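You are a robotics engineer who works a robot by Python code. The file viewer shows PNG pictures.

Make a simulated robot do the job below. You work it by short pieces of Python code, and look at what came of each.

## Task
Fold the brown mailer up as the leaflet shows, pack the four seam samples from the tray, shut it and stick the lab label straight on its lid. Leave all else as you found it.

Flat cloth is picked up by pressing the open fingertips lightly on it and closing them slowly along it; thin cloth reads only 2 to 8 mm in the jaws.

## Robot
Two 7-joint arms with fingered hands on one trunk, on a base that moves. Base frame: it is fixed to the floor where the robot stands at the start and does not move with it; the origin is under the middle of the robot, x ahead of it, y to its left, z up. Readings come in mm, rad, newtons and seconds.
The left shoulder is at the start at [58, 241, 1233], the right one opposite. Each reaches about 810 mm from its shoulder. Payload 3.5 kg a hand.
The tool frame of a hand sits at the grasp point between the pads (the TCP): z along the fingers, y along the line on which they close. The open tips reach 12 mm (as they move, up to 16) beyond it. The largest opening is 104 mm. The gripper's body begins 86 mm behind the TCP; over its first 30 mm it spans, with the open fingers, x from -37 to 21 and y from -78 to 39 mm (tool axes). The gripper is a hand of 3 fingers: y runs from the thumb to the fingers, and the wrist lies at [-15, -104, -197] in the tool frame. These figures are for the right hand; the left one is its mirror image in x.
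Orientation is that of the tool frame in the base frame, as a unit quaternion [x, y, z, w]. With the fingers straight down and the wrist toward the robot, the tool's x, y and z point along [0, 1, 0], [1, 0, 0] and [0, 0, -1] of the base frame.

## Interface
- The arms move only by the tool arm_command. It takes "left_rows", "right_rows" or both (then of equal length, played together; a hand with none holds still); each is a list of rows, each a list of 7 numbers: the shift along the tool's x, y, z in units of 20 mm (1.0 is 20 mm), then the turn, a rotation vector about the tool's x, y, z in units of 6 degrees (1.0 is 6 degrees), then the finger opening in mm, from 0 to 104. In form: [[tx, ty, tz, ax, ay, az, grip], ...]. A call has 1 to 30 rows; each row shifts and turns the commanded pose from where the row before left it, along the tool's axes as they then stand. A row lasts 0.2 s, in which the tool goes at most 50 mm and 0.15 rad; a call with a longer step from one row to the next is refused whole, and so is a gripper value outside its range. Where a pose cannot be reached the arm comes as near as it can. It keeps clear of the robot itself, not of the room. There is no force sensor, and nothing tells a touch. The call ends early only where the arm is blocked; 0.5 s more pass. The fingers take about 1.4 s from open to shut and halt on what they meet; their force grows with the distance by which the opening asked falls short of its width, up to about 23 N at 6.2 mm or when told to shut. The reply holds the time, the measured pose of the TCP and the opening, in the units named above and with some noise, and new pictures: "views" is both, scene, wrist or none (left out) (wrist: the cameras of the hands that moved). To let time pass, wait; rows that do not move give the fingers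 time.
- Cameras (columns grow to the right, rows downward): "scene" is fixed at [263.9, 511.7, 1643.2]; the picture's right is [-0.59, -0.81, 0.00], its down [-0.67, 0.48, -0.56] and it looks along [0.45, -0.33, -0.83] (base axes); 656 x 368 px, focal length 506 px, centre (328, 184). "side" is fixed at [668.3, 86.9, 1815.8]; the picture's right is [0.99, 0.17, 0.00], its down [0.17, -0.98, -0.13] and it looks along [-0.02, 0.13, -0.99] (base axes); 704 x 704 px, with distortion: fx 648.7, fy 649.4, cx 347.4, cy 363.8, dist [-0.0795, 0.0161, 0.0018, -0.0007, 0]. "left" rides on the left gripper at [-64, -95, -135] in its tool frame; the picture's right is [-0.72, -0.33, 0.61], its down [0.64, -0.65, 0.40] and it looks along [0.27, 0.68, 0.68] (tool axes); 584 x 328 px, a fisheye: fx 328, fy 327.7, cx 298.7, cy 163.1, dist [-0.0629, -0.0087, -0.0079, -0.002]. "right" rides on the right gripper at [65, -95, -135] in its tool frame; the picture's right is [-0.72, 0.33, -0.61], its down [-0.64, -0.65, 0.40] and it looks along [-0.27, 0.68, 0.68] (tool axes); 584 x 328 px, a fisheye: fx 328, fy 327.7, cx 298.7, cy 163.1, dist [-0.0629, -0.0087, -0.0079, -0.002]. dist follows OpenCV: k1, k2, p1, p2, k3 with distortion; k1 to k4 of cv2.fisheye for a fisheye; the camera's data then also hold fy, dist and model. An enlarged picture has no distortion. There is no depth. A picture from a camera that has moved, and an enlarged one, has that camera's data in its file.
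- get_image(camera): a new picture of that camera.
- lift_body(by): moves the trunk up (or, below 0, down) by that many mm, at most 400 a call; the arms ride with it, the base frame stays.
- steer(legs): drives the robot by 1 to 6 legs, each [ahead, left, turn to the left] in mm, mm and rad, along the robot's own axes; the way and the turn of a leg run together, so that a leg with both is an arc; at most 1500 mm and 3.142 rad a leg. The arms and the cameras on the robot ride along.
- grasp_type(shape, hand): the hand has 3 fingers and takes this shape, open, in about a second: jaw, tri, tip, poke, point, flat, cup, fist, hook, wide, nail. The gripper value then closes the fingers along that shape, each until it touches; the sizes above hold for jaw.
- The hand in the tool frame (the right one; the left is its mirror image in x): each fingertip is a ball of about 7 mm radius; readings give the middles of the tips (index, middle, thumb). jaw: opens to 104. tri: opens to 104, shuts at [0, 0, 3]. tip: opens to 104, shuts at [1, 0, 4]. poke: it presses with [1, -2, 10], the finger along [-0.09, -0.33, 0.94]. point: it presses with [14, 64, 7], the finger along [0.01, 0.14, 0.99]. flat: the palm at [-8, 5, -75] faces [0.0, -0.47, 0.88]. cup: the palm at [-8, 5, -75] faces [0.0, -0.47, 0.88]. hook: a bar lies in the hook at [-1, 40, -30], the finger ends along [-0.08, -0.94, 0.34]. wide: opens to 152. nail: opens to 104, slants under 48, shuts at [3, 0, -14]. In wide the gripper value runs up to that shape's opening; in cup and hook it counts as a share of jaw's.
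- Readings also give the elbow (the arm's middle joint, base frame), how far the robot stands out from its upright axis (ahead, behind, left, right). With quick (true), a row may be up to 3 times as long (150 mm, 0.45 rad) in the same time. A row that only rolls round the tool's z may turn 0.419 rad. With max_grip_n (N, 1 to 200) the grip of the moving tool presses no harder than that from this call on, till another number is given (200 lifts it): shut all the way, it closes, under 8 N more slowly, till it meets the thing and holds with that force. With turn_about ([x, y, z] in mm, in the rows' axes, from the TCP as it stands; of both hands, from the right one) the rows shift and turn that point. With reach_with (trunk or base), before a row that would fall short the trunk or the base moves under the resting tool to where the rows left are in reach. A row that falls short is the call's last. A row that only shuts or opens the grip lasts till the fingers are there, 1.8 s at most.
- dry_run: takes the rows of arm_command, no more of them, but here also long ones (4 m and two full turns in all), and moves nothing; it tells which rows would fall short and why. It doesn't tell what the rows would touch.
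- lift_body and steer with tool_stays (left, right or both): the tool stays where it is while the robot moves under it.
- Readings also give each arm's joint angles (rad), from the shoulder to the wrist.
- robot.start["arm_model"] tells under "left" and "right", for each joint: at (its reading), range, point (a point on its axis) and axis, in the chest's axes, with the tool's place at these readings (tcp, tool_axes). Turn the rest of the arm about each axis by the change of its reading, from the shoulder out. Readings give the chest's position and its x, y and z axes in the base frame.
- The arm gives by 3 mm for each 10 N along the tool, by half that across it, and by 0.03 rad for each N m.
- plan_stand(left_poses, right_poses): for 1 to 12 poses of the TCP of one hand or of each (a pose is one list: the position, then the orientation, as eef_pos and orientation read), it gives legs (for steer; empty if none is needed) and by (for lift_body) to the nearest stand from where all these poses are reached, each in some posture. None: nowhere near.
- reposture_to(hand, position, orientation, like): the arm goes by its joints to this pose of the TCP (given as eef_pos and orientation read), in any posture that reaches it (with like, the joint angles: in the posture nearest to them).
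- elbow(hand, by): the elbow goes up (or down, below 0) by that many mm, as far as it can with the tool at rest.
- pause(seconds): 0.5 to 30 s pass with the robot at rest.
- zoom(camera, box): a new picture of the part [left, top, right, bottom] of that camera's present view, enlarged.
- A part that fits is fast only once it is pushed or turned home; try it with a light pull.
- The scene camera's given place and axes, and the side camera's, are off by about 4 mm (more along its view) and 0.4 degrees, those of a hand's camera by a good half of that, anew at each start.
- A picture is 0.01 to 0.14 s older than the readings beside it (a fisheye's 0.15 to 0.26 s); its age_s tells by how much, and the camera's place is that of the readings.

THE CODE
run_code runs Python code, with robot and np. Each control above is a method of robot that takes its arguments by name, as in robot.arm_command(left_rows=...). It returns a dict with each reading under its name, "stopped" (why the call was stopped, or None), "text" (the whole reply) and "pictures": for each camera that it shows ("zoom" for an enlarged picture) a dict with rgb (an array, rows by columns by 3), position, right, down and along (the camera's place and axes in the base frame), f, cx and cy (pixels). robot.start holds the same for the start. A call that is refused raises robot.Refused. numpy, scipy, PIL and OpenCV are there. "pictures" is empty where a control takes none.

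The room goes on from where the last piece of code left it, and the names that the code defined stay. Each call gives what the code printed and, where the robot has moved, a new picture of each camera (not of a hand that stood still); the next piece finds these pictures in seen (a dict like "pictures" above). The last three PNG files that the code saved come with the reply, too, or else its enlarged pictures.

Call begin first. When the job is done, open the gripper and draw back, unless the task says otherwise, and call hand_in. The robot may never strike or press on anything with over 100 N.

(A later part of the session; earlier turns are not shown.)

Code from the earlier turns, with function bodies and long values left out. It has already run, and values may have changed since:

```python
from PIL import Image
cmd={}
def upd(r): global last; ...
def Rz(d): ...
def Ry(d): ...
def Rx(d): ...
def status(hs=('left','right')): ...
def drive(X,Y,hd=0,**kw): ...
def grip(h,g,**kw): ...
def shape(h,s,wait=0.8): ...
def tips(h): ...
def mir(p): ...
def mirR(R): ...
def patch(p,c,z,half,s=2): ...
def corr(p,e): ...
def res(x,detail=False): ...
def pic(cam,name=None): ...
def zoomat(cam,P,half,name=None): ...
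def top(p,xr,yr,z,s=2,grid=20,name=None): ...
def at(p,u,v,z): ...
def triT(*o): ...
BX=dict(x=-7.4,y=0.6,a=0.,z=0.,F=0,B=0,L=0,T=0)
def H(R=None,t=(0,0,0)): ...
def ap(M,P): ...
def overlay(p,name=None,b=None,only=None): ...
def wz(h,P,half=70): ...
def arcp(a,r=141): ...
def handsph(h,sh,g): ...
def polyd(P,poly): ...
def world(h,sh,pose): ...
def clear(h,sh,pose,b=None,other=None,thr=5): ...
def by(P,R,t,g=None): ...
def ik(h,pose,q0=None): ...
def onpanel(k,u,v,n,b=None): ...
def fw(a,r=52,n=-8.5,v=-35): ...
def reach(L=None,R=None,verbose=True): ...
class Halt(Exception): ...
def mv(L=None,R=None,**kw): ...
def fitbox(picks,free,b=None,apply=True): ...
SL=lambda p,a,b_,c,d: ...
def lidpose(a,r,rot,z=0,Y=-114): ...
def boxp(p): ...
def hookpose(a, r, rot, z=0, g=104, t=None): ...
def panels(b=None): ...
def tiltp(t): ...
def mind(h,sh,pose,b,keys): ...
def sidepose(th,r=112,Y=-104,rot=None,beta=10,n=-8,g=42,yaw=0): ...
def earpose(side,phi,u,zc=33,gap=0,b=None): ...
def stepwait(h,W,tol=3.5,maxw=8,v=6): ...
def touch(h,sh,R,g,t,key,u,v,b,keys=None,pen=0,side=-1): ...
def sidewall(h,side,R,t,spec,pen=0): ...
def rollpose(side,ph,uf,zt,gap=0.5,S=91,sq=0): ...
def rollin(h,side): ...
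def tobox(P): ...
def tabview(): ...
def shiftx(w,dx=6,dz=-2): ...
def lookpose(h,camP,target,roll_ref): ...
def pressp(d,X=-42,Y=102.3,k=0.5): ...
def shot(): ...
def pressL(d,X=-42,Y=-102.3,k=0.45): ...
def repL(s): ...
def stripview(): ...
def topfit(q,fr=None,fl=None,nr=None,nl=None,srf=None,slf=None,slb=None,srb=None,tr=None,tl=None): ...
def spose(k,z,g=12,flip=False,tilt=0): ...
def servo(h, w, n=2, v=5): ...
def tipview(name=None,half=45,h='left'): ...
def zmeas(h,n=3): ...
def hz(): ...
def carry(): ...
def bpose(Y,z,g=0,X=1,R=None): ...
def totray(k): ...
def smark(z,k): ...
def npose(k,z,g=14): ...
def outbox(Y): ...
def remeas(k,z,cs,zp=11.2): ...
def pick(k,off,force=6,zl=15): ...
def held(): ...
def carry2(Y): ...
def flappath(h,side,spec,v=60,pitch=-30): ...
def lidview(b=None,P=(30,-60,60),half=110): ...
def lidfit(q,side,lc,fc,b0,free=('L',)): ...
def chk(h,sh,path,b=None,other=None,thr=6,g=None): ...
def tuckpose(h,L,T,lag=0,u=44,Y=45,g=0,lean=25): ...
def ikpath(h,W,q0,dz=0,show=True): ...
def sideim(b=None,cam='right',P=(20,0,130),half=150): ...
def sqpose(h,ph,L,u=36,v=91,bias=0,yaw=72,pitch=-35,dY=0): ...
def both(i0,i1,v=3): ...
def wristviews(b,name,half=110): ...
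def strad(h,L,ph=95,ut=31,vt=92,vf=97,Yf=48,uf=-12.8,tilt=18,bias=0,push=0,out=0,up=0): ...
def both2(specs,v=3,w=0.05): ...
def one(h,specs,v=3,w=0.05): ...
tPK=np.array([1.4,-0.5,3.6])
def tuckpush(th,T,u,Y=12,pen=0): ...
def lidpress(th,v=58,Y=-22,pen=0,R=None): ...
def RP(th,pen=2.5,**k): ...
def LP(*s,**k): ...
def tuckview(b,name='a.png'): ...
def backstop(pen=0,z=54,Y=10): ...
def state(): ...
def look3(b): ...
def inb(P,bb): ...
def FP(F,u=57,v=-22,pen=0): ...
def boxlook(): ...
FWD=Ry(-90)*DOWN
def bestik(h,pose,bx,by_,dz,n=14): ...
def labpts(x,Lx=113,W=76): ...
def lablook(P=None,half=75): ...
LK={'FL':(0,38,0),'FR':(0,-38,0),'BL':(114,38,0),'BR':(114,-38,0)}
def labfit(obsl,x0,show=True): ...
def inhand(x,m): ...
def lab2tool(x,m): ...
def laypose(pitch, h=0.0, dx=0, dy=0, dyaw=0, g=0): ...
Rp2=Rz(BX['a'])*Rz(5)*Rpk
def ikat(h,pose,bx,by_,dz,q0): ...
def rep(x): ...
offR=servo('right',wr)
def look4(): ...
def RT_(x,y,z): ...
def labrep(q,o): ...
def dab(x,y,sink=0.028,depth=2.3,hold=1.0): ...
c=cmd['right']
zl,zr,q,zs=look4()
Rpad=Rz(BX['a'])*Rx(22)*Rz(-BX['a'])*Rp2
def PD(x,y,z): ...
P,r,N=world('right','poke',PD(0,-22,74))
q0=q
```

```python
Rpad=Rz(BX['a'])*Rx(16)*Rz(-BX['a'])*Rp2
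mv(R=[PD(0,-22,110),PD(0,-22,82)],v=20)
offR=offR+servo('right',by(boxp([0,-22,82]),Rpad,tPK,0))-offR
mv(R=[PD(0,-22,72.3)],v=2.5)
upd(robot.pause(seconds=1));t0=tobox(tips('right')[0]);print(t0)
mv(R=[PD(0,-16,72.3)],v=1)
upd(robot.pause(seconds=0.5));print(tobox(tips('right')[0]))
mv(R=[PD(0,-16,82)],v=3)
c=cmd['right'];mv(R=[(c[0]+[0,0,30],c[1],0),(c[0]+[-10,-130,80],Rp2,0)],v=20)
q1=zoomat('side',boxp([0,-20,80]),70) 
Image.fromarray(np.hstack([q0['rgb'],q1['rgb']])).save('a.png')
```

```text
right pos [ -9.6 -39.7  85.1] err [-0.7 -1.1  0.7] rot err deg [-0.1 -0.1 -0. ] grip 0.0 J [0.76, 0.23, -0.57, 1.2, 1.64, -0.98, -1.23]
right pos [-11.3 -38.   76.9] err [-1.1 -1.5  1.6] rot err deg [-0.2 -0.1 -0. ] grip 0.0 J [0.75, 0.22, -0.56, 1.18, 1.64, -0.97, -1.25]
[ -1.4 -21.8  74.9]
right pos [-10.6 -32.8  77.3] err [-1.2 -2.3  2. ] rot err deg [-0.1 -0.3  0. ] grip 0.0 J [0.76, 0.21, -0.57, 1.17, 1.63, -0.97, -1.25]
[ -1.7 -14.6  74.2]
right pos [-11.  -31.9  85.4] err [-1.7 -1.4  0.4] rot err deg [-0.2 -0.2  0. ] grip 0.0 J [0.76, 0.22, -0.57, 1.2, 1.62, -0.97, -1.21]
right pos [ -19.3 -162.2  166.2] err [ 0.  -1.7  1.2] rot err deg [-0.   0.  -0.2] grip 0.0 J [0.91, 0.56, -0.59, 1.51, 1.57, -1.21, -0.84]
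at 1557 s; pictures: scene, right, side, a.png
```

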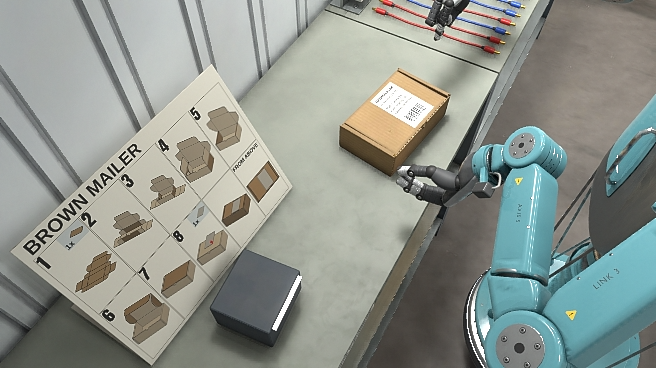

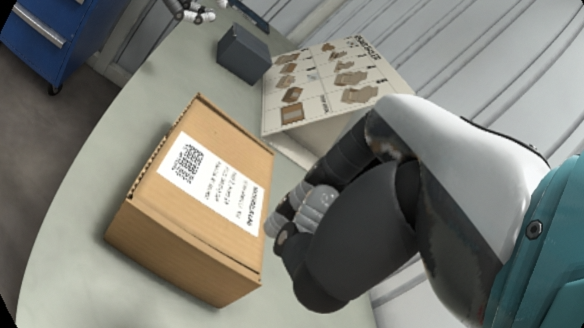

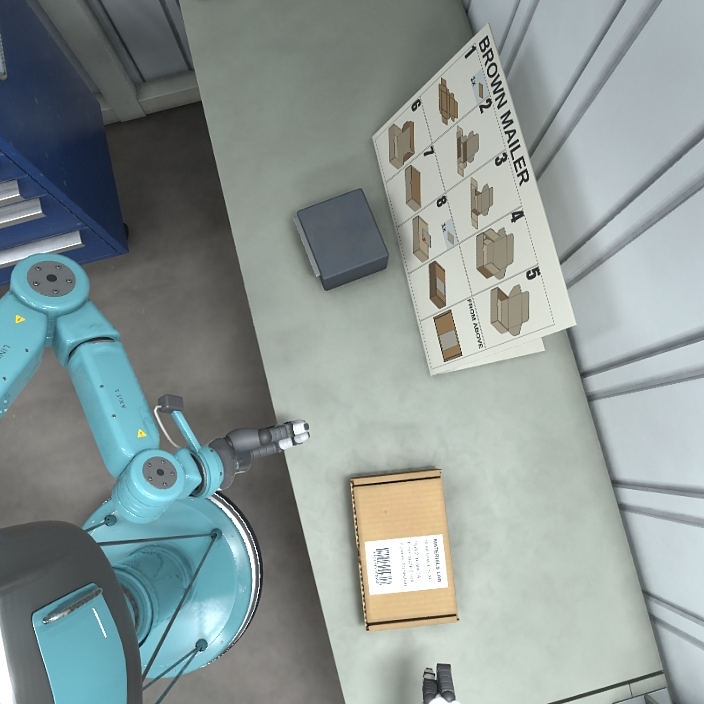

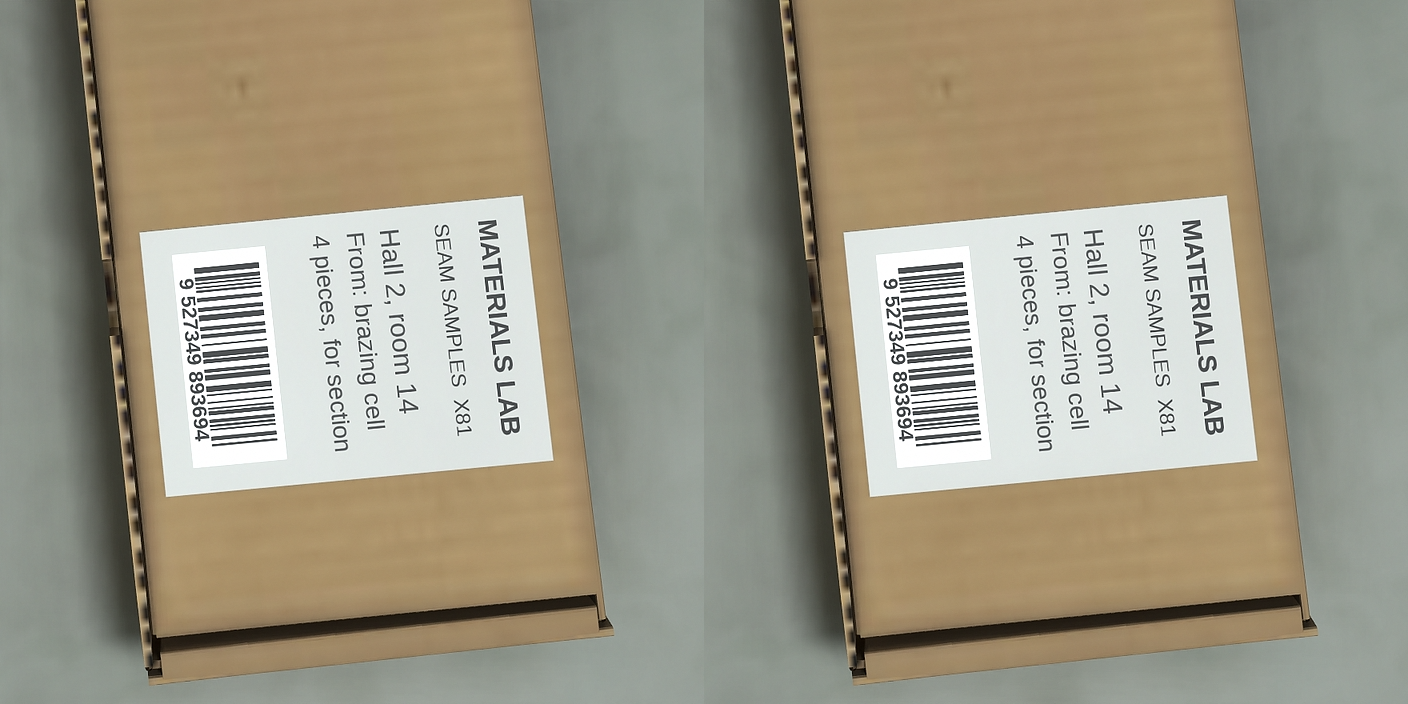

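```python
for ry in (-25,-32):
    Rpad=Rz(BX['a'])*Ry(ry)*Rx(14)*Rz(-BX['a'])*Rp2
    print('finger',Rpad.apply([-.09,-.33,.94]).round(2),'down in tool',Rpad.inv().apply([0,0,-1]).round(2))
    print(clear('right','poke',PD(0,-22,74),BX,other=('jaw',cmd['left']),thr=12),reach(None,[PD(0,-22,100),PD(0,-22,73),PD(0,-15,73)]))
    P,r,N=world('right','poke',PD(0,-22,74));print({str(n):round(float((P[N==n,2]-r[N==n]).min()),1) for n in set(N)})
```

```text
finger [ 0.5  0.2 -0.8] down in tool [ 0.4 -0.6  0.7]
L-I3 0.8 True
{'I1': 102.2, 'palm': 118.0, 'I2': 81.2, 'M1': 112.8, 'I3': 67.7, 'T2': 74.0, 'M3': 98.1, 'T3': 74.0, 'wrist': 119.3, 'M2': 98.1, 'T1': 78.2, 'cam': 78.4}
finger [ 0.6  0.1 -0.8] down in tool [ 0.5 -0.5  0.7]
L-I3 0.7; Pr-T1 10.6; Ir-T1 10.6 True
{'I1': 99.4, 'palm': 111.8, 'I2': 80.0, 'M1': 111.5, 'I3': 67.6, 'T2': 72.3, 'M3': 97.3, 'T3': 72.3, 'wrist': 114.6, 'M2': 97.3, 'T1': 75.5, 'cam': 65.9}
at 1557 s; pictures: scene, side
```

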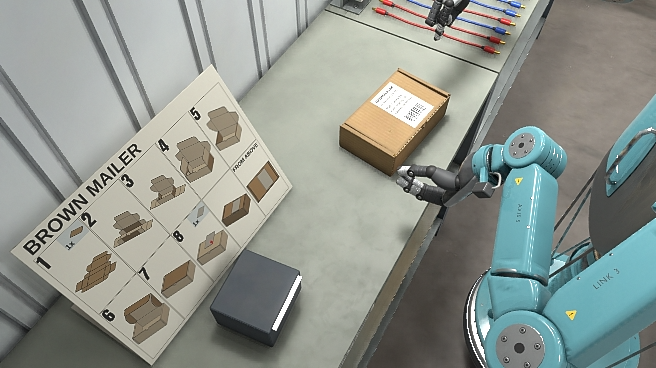

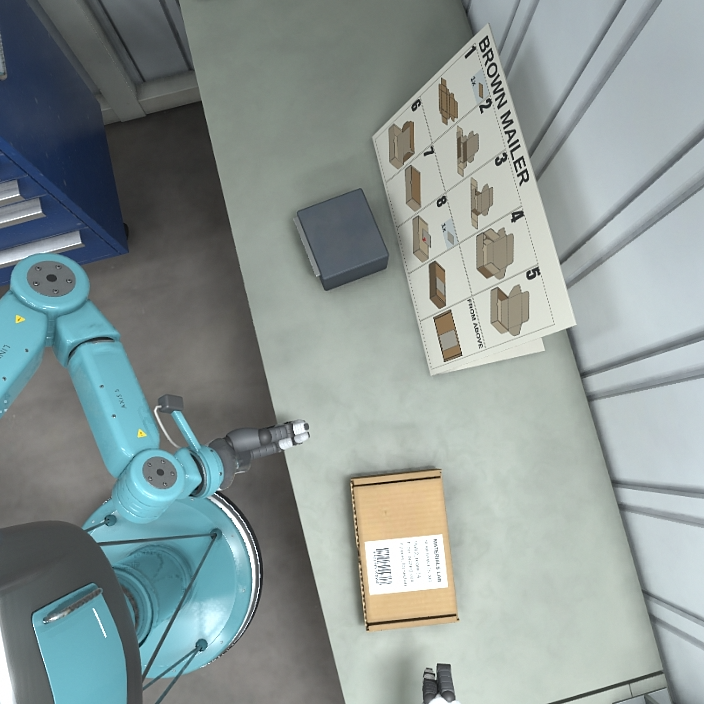

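```python
Rpad=Rz(BX['a'])*Ry(-25)*Rx(13)*Rz(-BX['a'])*Rp2
mv(R=[PD(0,-22,115),PD(0,-22,82)],v=20)
offR=servo('right',by(boxp([0,-22,82]),Rpad,tPK,0))
mv(R=[PD(0,-22,71.3)],v=2.5)
upd(robot.pause(seconds=1));t0=tobox(tips('right')[0]);print(t0)
za=zoomat('scene',boxp([0,-20,72]),30)
mv(R=[PD(0,-16,71.3)],v=1)
upd(robot.pause(seconds=0.5));print(tobox(tips('right')[0]))
zb=zoomat('scene',boxp([0,-20,72]),30)
mv(R=[PD(0,-16,82)],v=3)
c=cmd['right'];mv(R=[(c[0]+[0,0,30],c[1],0),(c[0]+[-10,-130,80],Rp2,0)],v=20)
q1=zoomat('side',boxp([0,-20,80]),70) 
Image.fromarray(np.hstack([q0['rgb'],q1['rgb']])).save('a.png');Image.fromarray(np.hstack([za['rgb'],zb['rgb']])).save('b.png')
```

```text
right pos [-12.5 -35.6  85. ] err [-0.9  0.5 -0.3] rot err deg [-0.1 -0.5 -0.3] grip 0.0 J [0.64, 0.3, -0.62, 1.45, 1.51, -0.75, -1.47]
right pos [-12.6 -37.6  77.5] err [-1.1 -1.5  3. ] rot err deg [ 0.  -0.3 -0.2] grip 0.0 J [0.63, 0.29, -0.61, 1.42, 1.52, -0.75, -1.51]
[ -2.1 -21.8  74.8]
right pos [-11.7 -34.3  77.5] err [-1.1 -4.2  3. ] rot err deg [ 0.1 -0.3 -0.3] grip 0.0 J [0.63, 0.28, -0.62, 1.42, 1.52, -0.74, -1.5]
[ -2.5 -19.8  75.2]
right pos [-11.5 -31.1  85.8] err [-0.9 -1.   0.6] rot err deg [-0.1 -0.3 -0.2] grip 0.0 J [0.64, 0.28, -0.62, 1.44, 1.5, -0.75, -1.46]
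right pos [ -22.2 -162.6  165.2] err [-1.7 -2.5 -0. ] rot err deg [-0.1 -0.1  0.1] grip 0.0 J [0.9, 0.56, -0.58, 1.52, 1.56, -1.22, -0.84]
at 1570 s; pictures: scene, side, a.png, b.png
```

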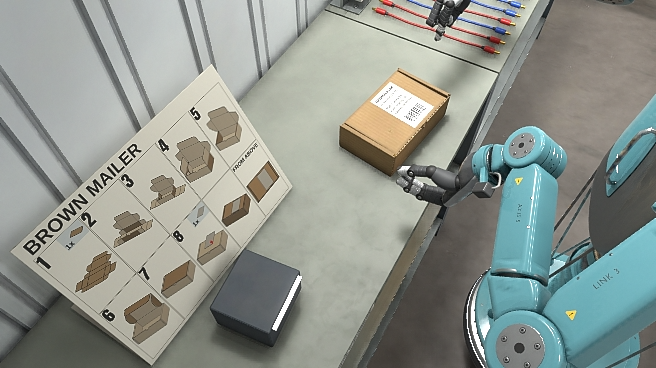

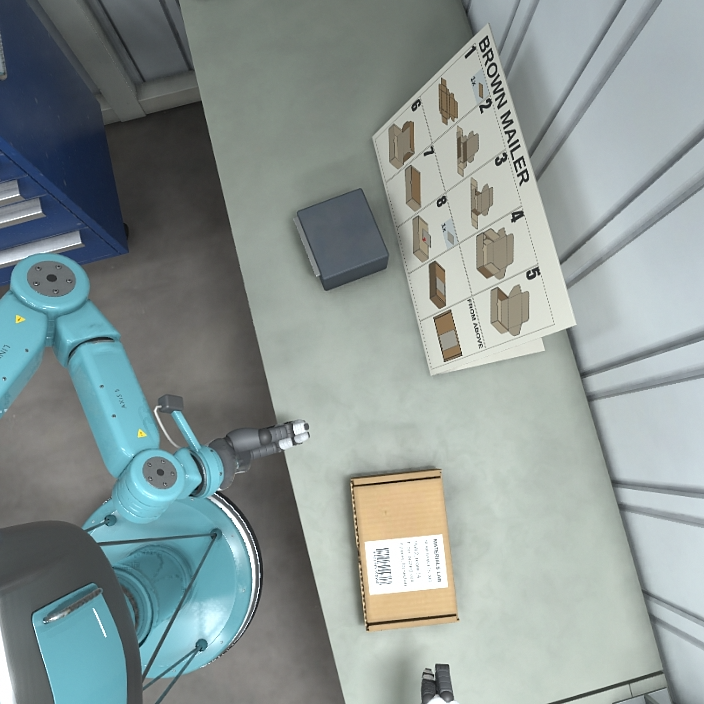

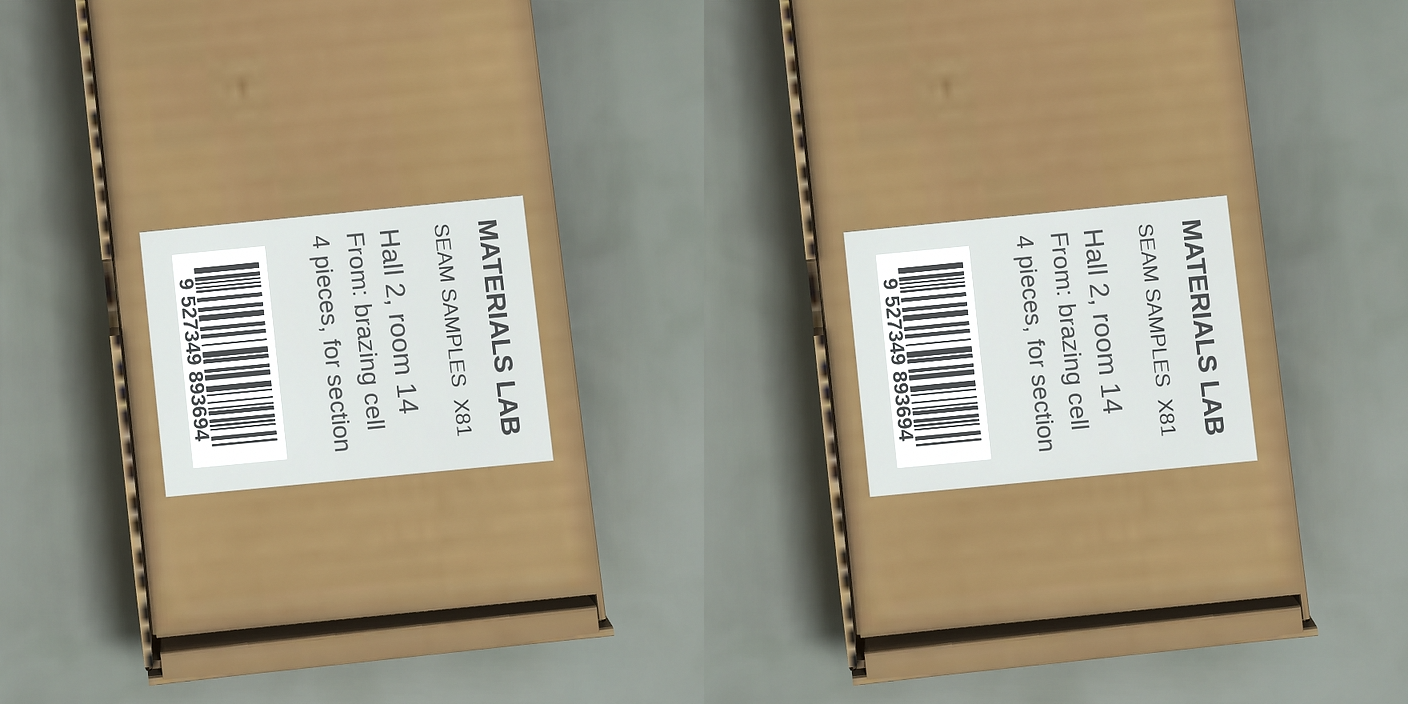

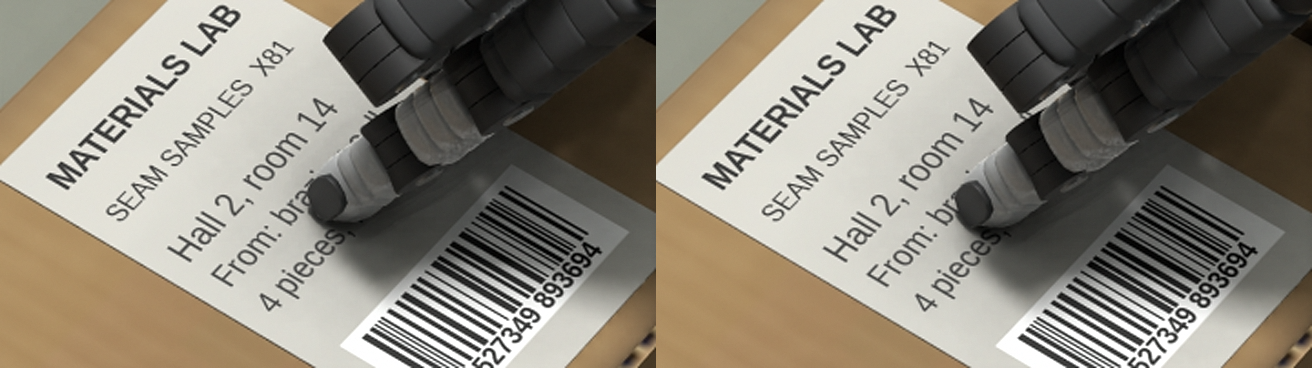

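```python
drive(-700,-38,-0.6)
shape('right','jaw')
grip('left',104,max_grip_n=200)
upd(robot.pause(seconds=15));status()
qb=zoomat('side',boxp((0,0,70)),100);zb=zoomat('scene',boxp([0,0,35]),120)
Image.fromarray(np.hstack([qb['rgb'],overlay(qb,only=['L','F','Sl','Sr'])])).save('a.png')
Image.fromarray(np.vstack([zb['rgb'],overlay(zb,only=['L','F','Sl','Sr'])])).resize((984,1104),Image.LANCZOS).save('b.png')
zr=zoomat('right',boxp([0,-30,35]),130);zt=zoomat('right',np.array([0,1075,0.]),220)
Image.fromarray(np.hstack([zr['rgb'],zt['rgb']])).save('c.png')
```

```text
None (array([-697.3,  -39.6]), np.float64(-0.4374106580108159))
left pos [-237.9  191.9  150.7] err [2.4 0.2 0.4] rot err deg [-0.1  0.   0.1] grip 95.6 J [0.66, 0.91, -1.02, 2.46, 0.2, -1.61, -1.85]
right pos [-151.8 -161.5  164.4] err [-0.3  0.1 -0.2] rot err deg [0. 0. 0.] grip 103.8 J [0.9, 0.56, -0.58, 1.52, 1.56, -1.22, -0.84]
at 1601 s; pictures: scene, right, left, side, a.png, b.png, c.png
```

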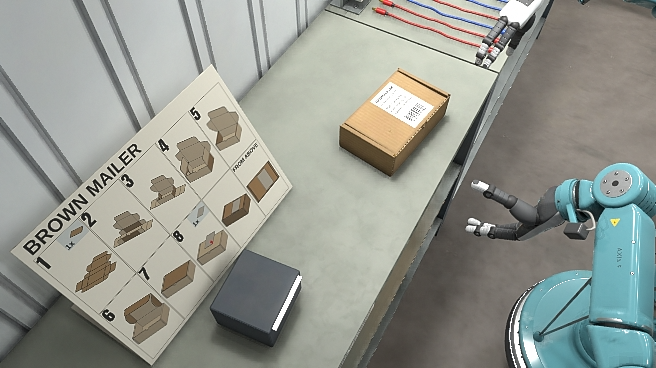

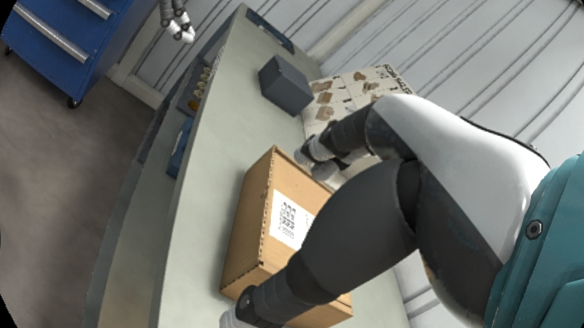

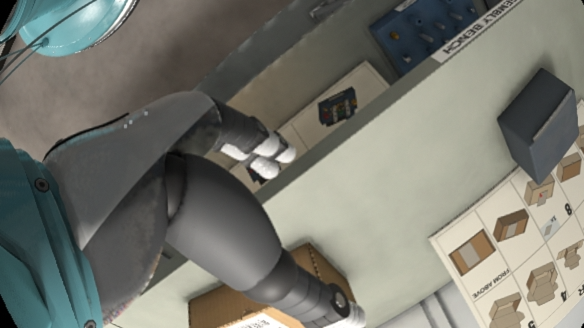

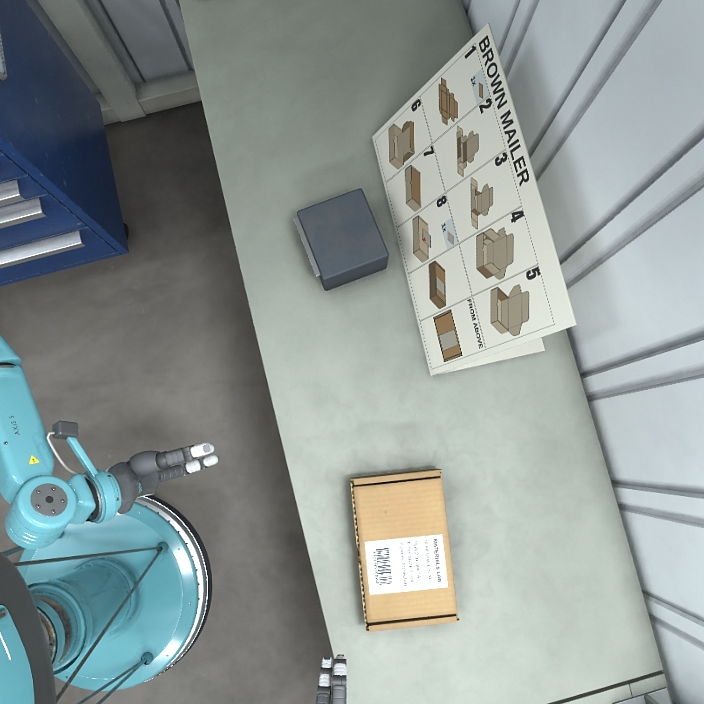

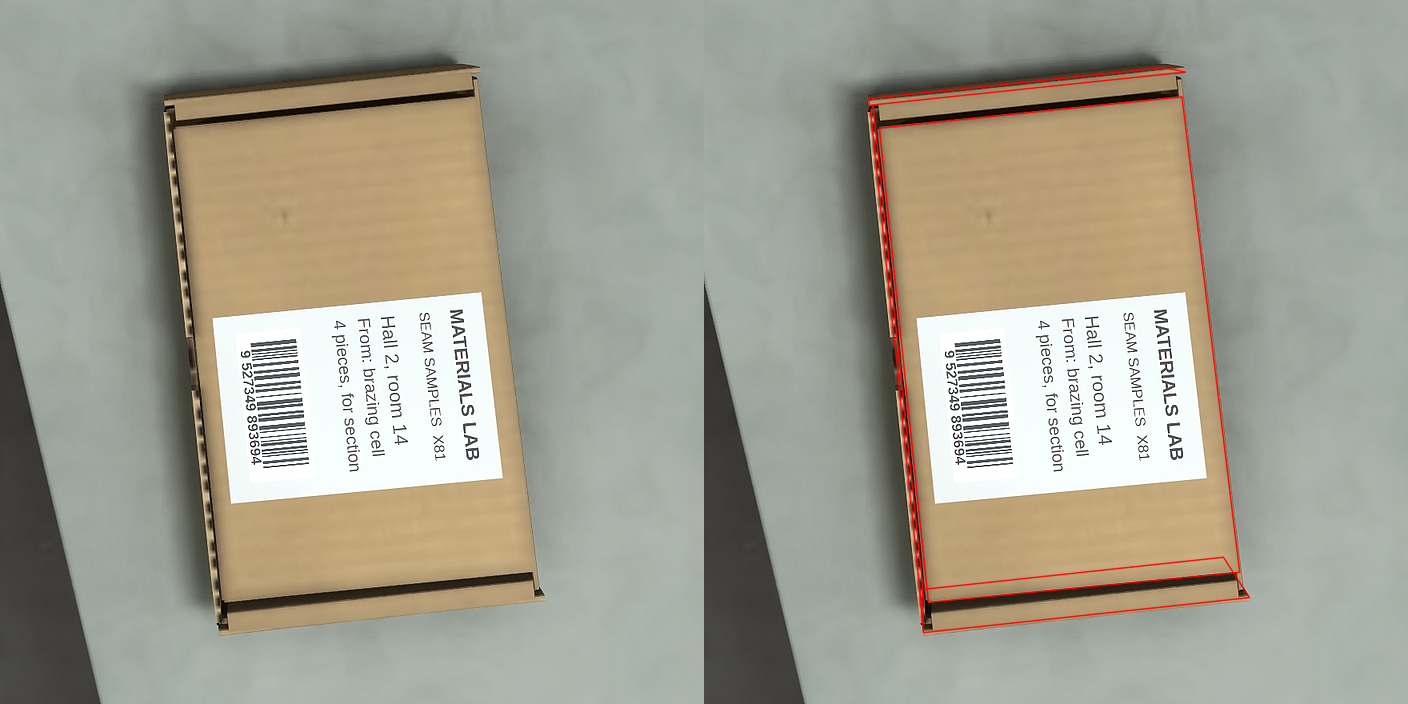

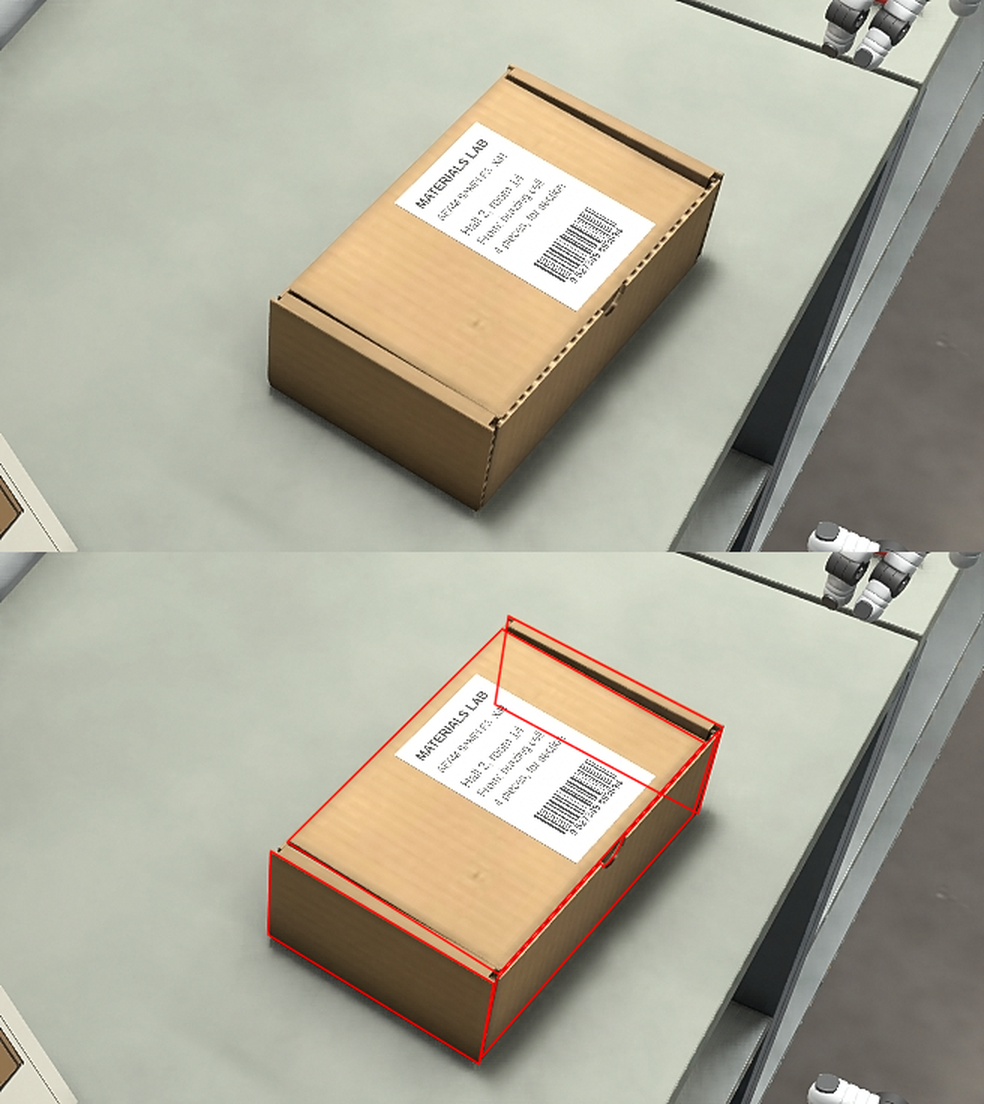

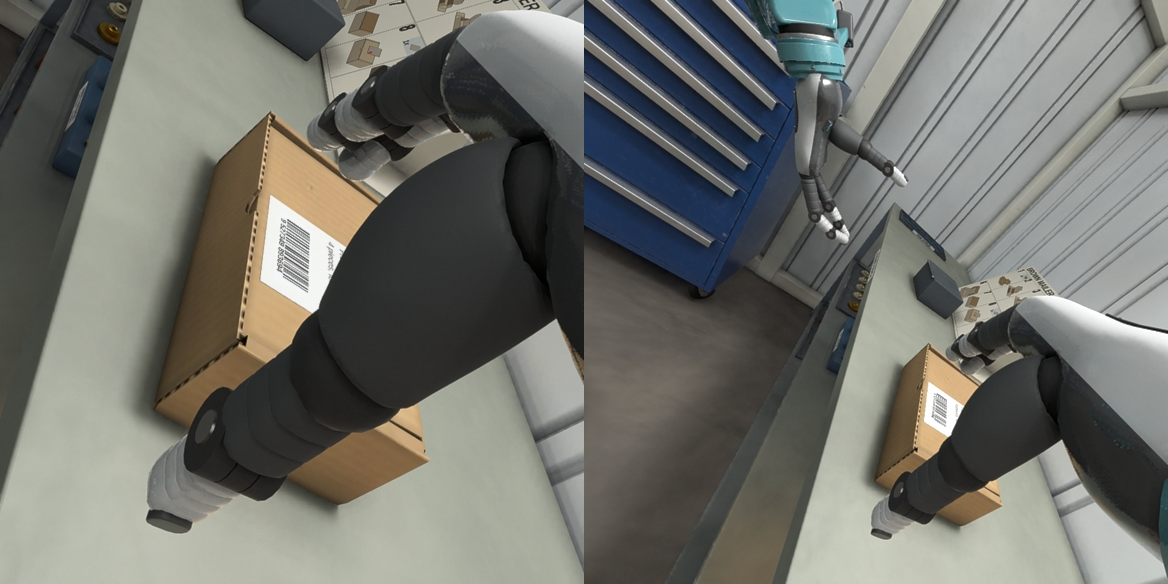

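```python
s0=robot.start['pictures'];now=pic('side')
Image.fromarray(np.hstack([s0['side']['rgb'],now['rgb']])).save('a.png')
Image.fromarray(np.vstack([s0['scene']['rgb'],pic('scene')['rgb']])).save('b.png')
```

```text
at 1605 s; pictures: a.png, b.png
```

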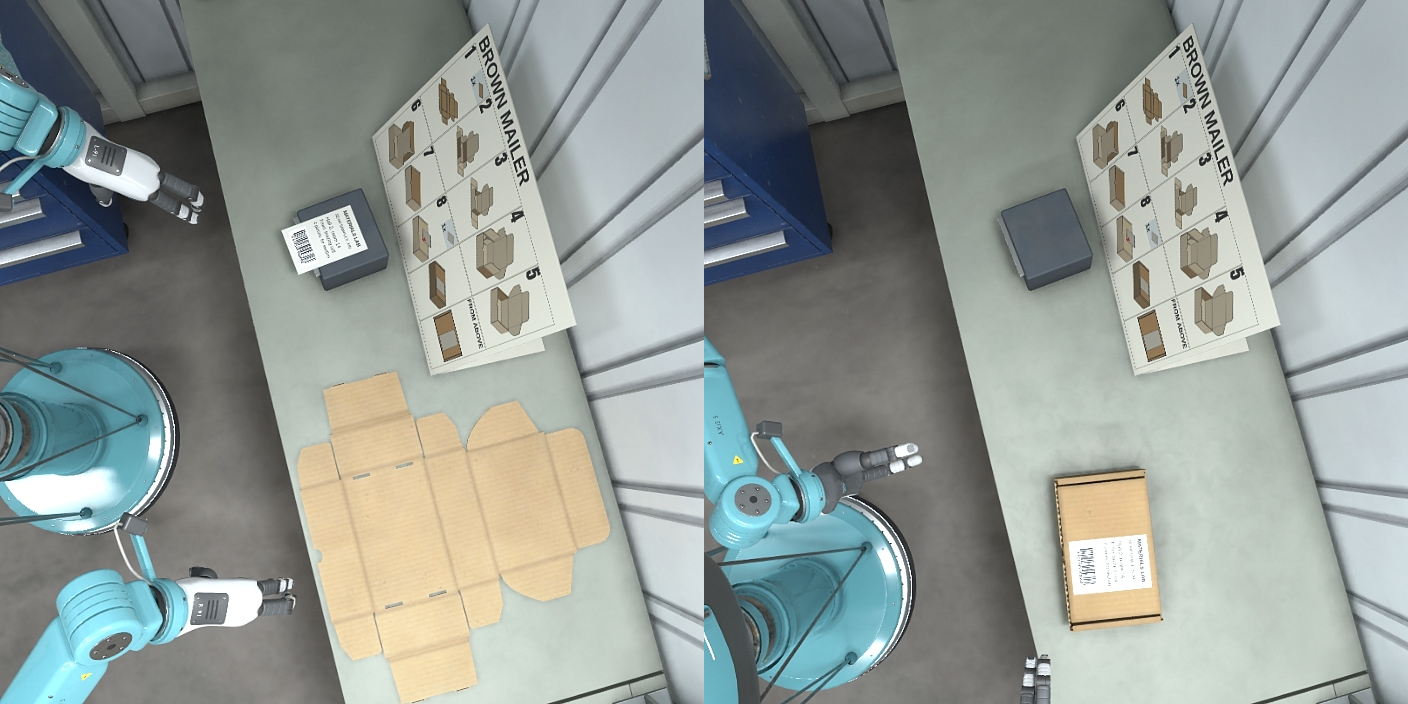

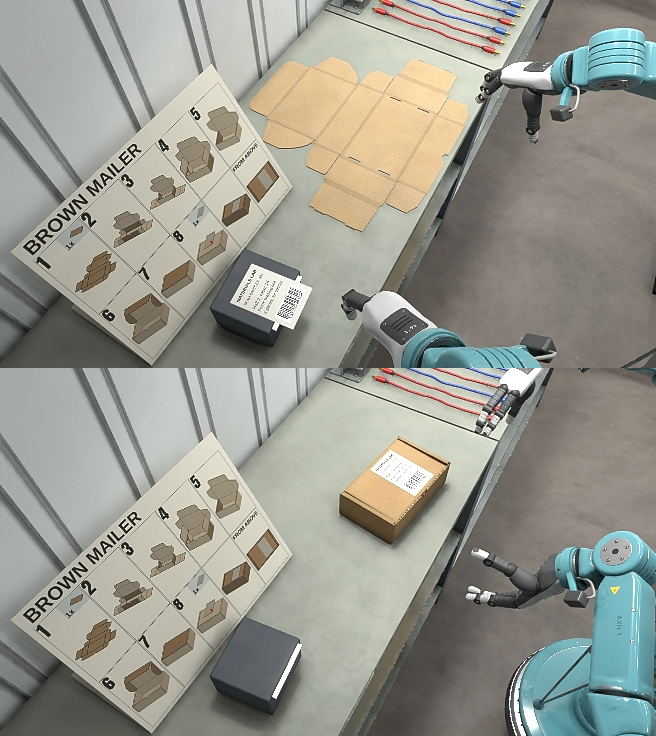

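Request:
hand_in()

```text
Handed in.
```

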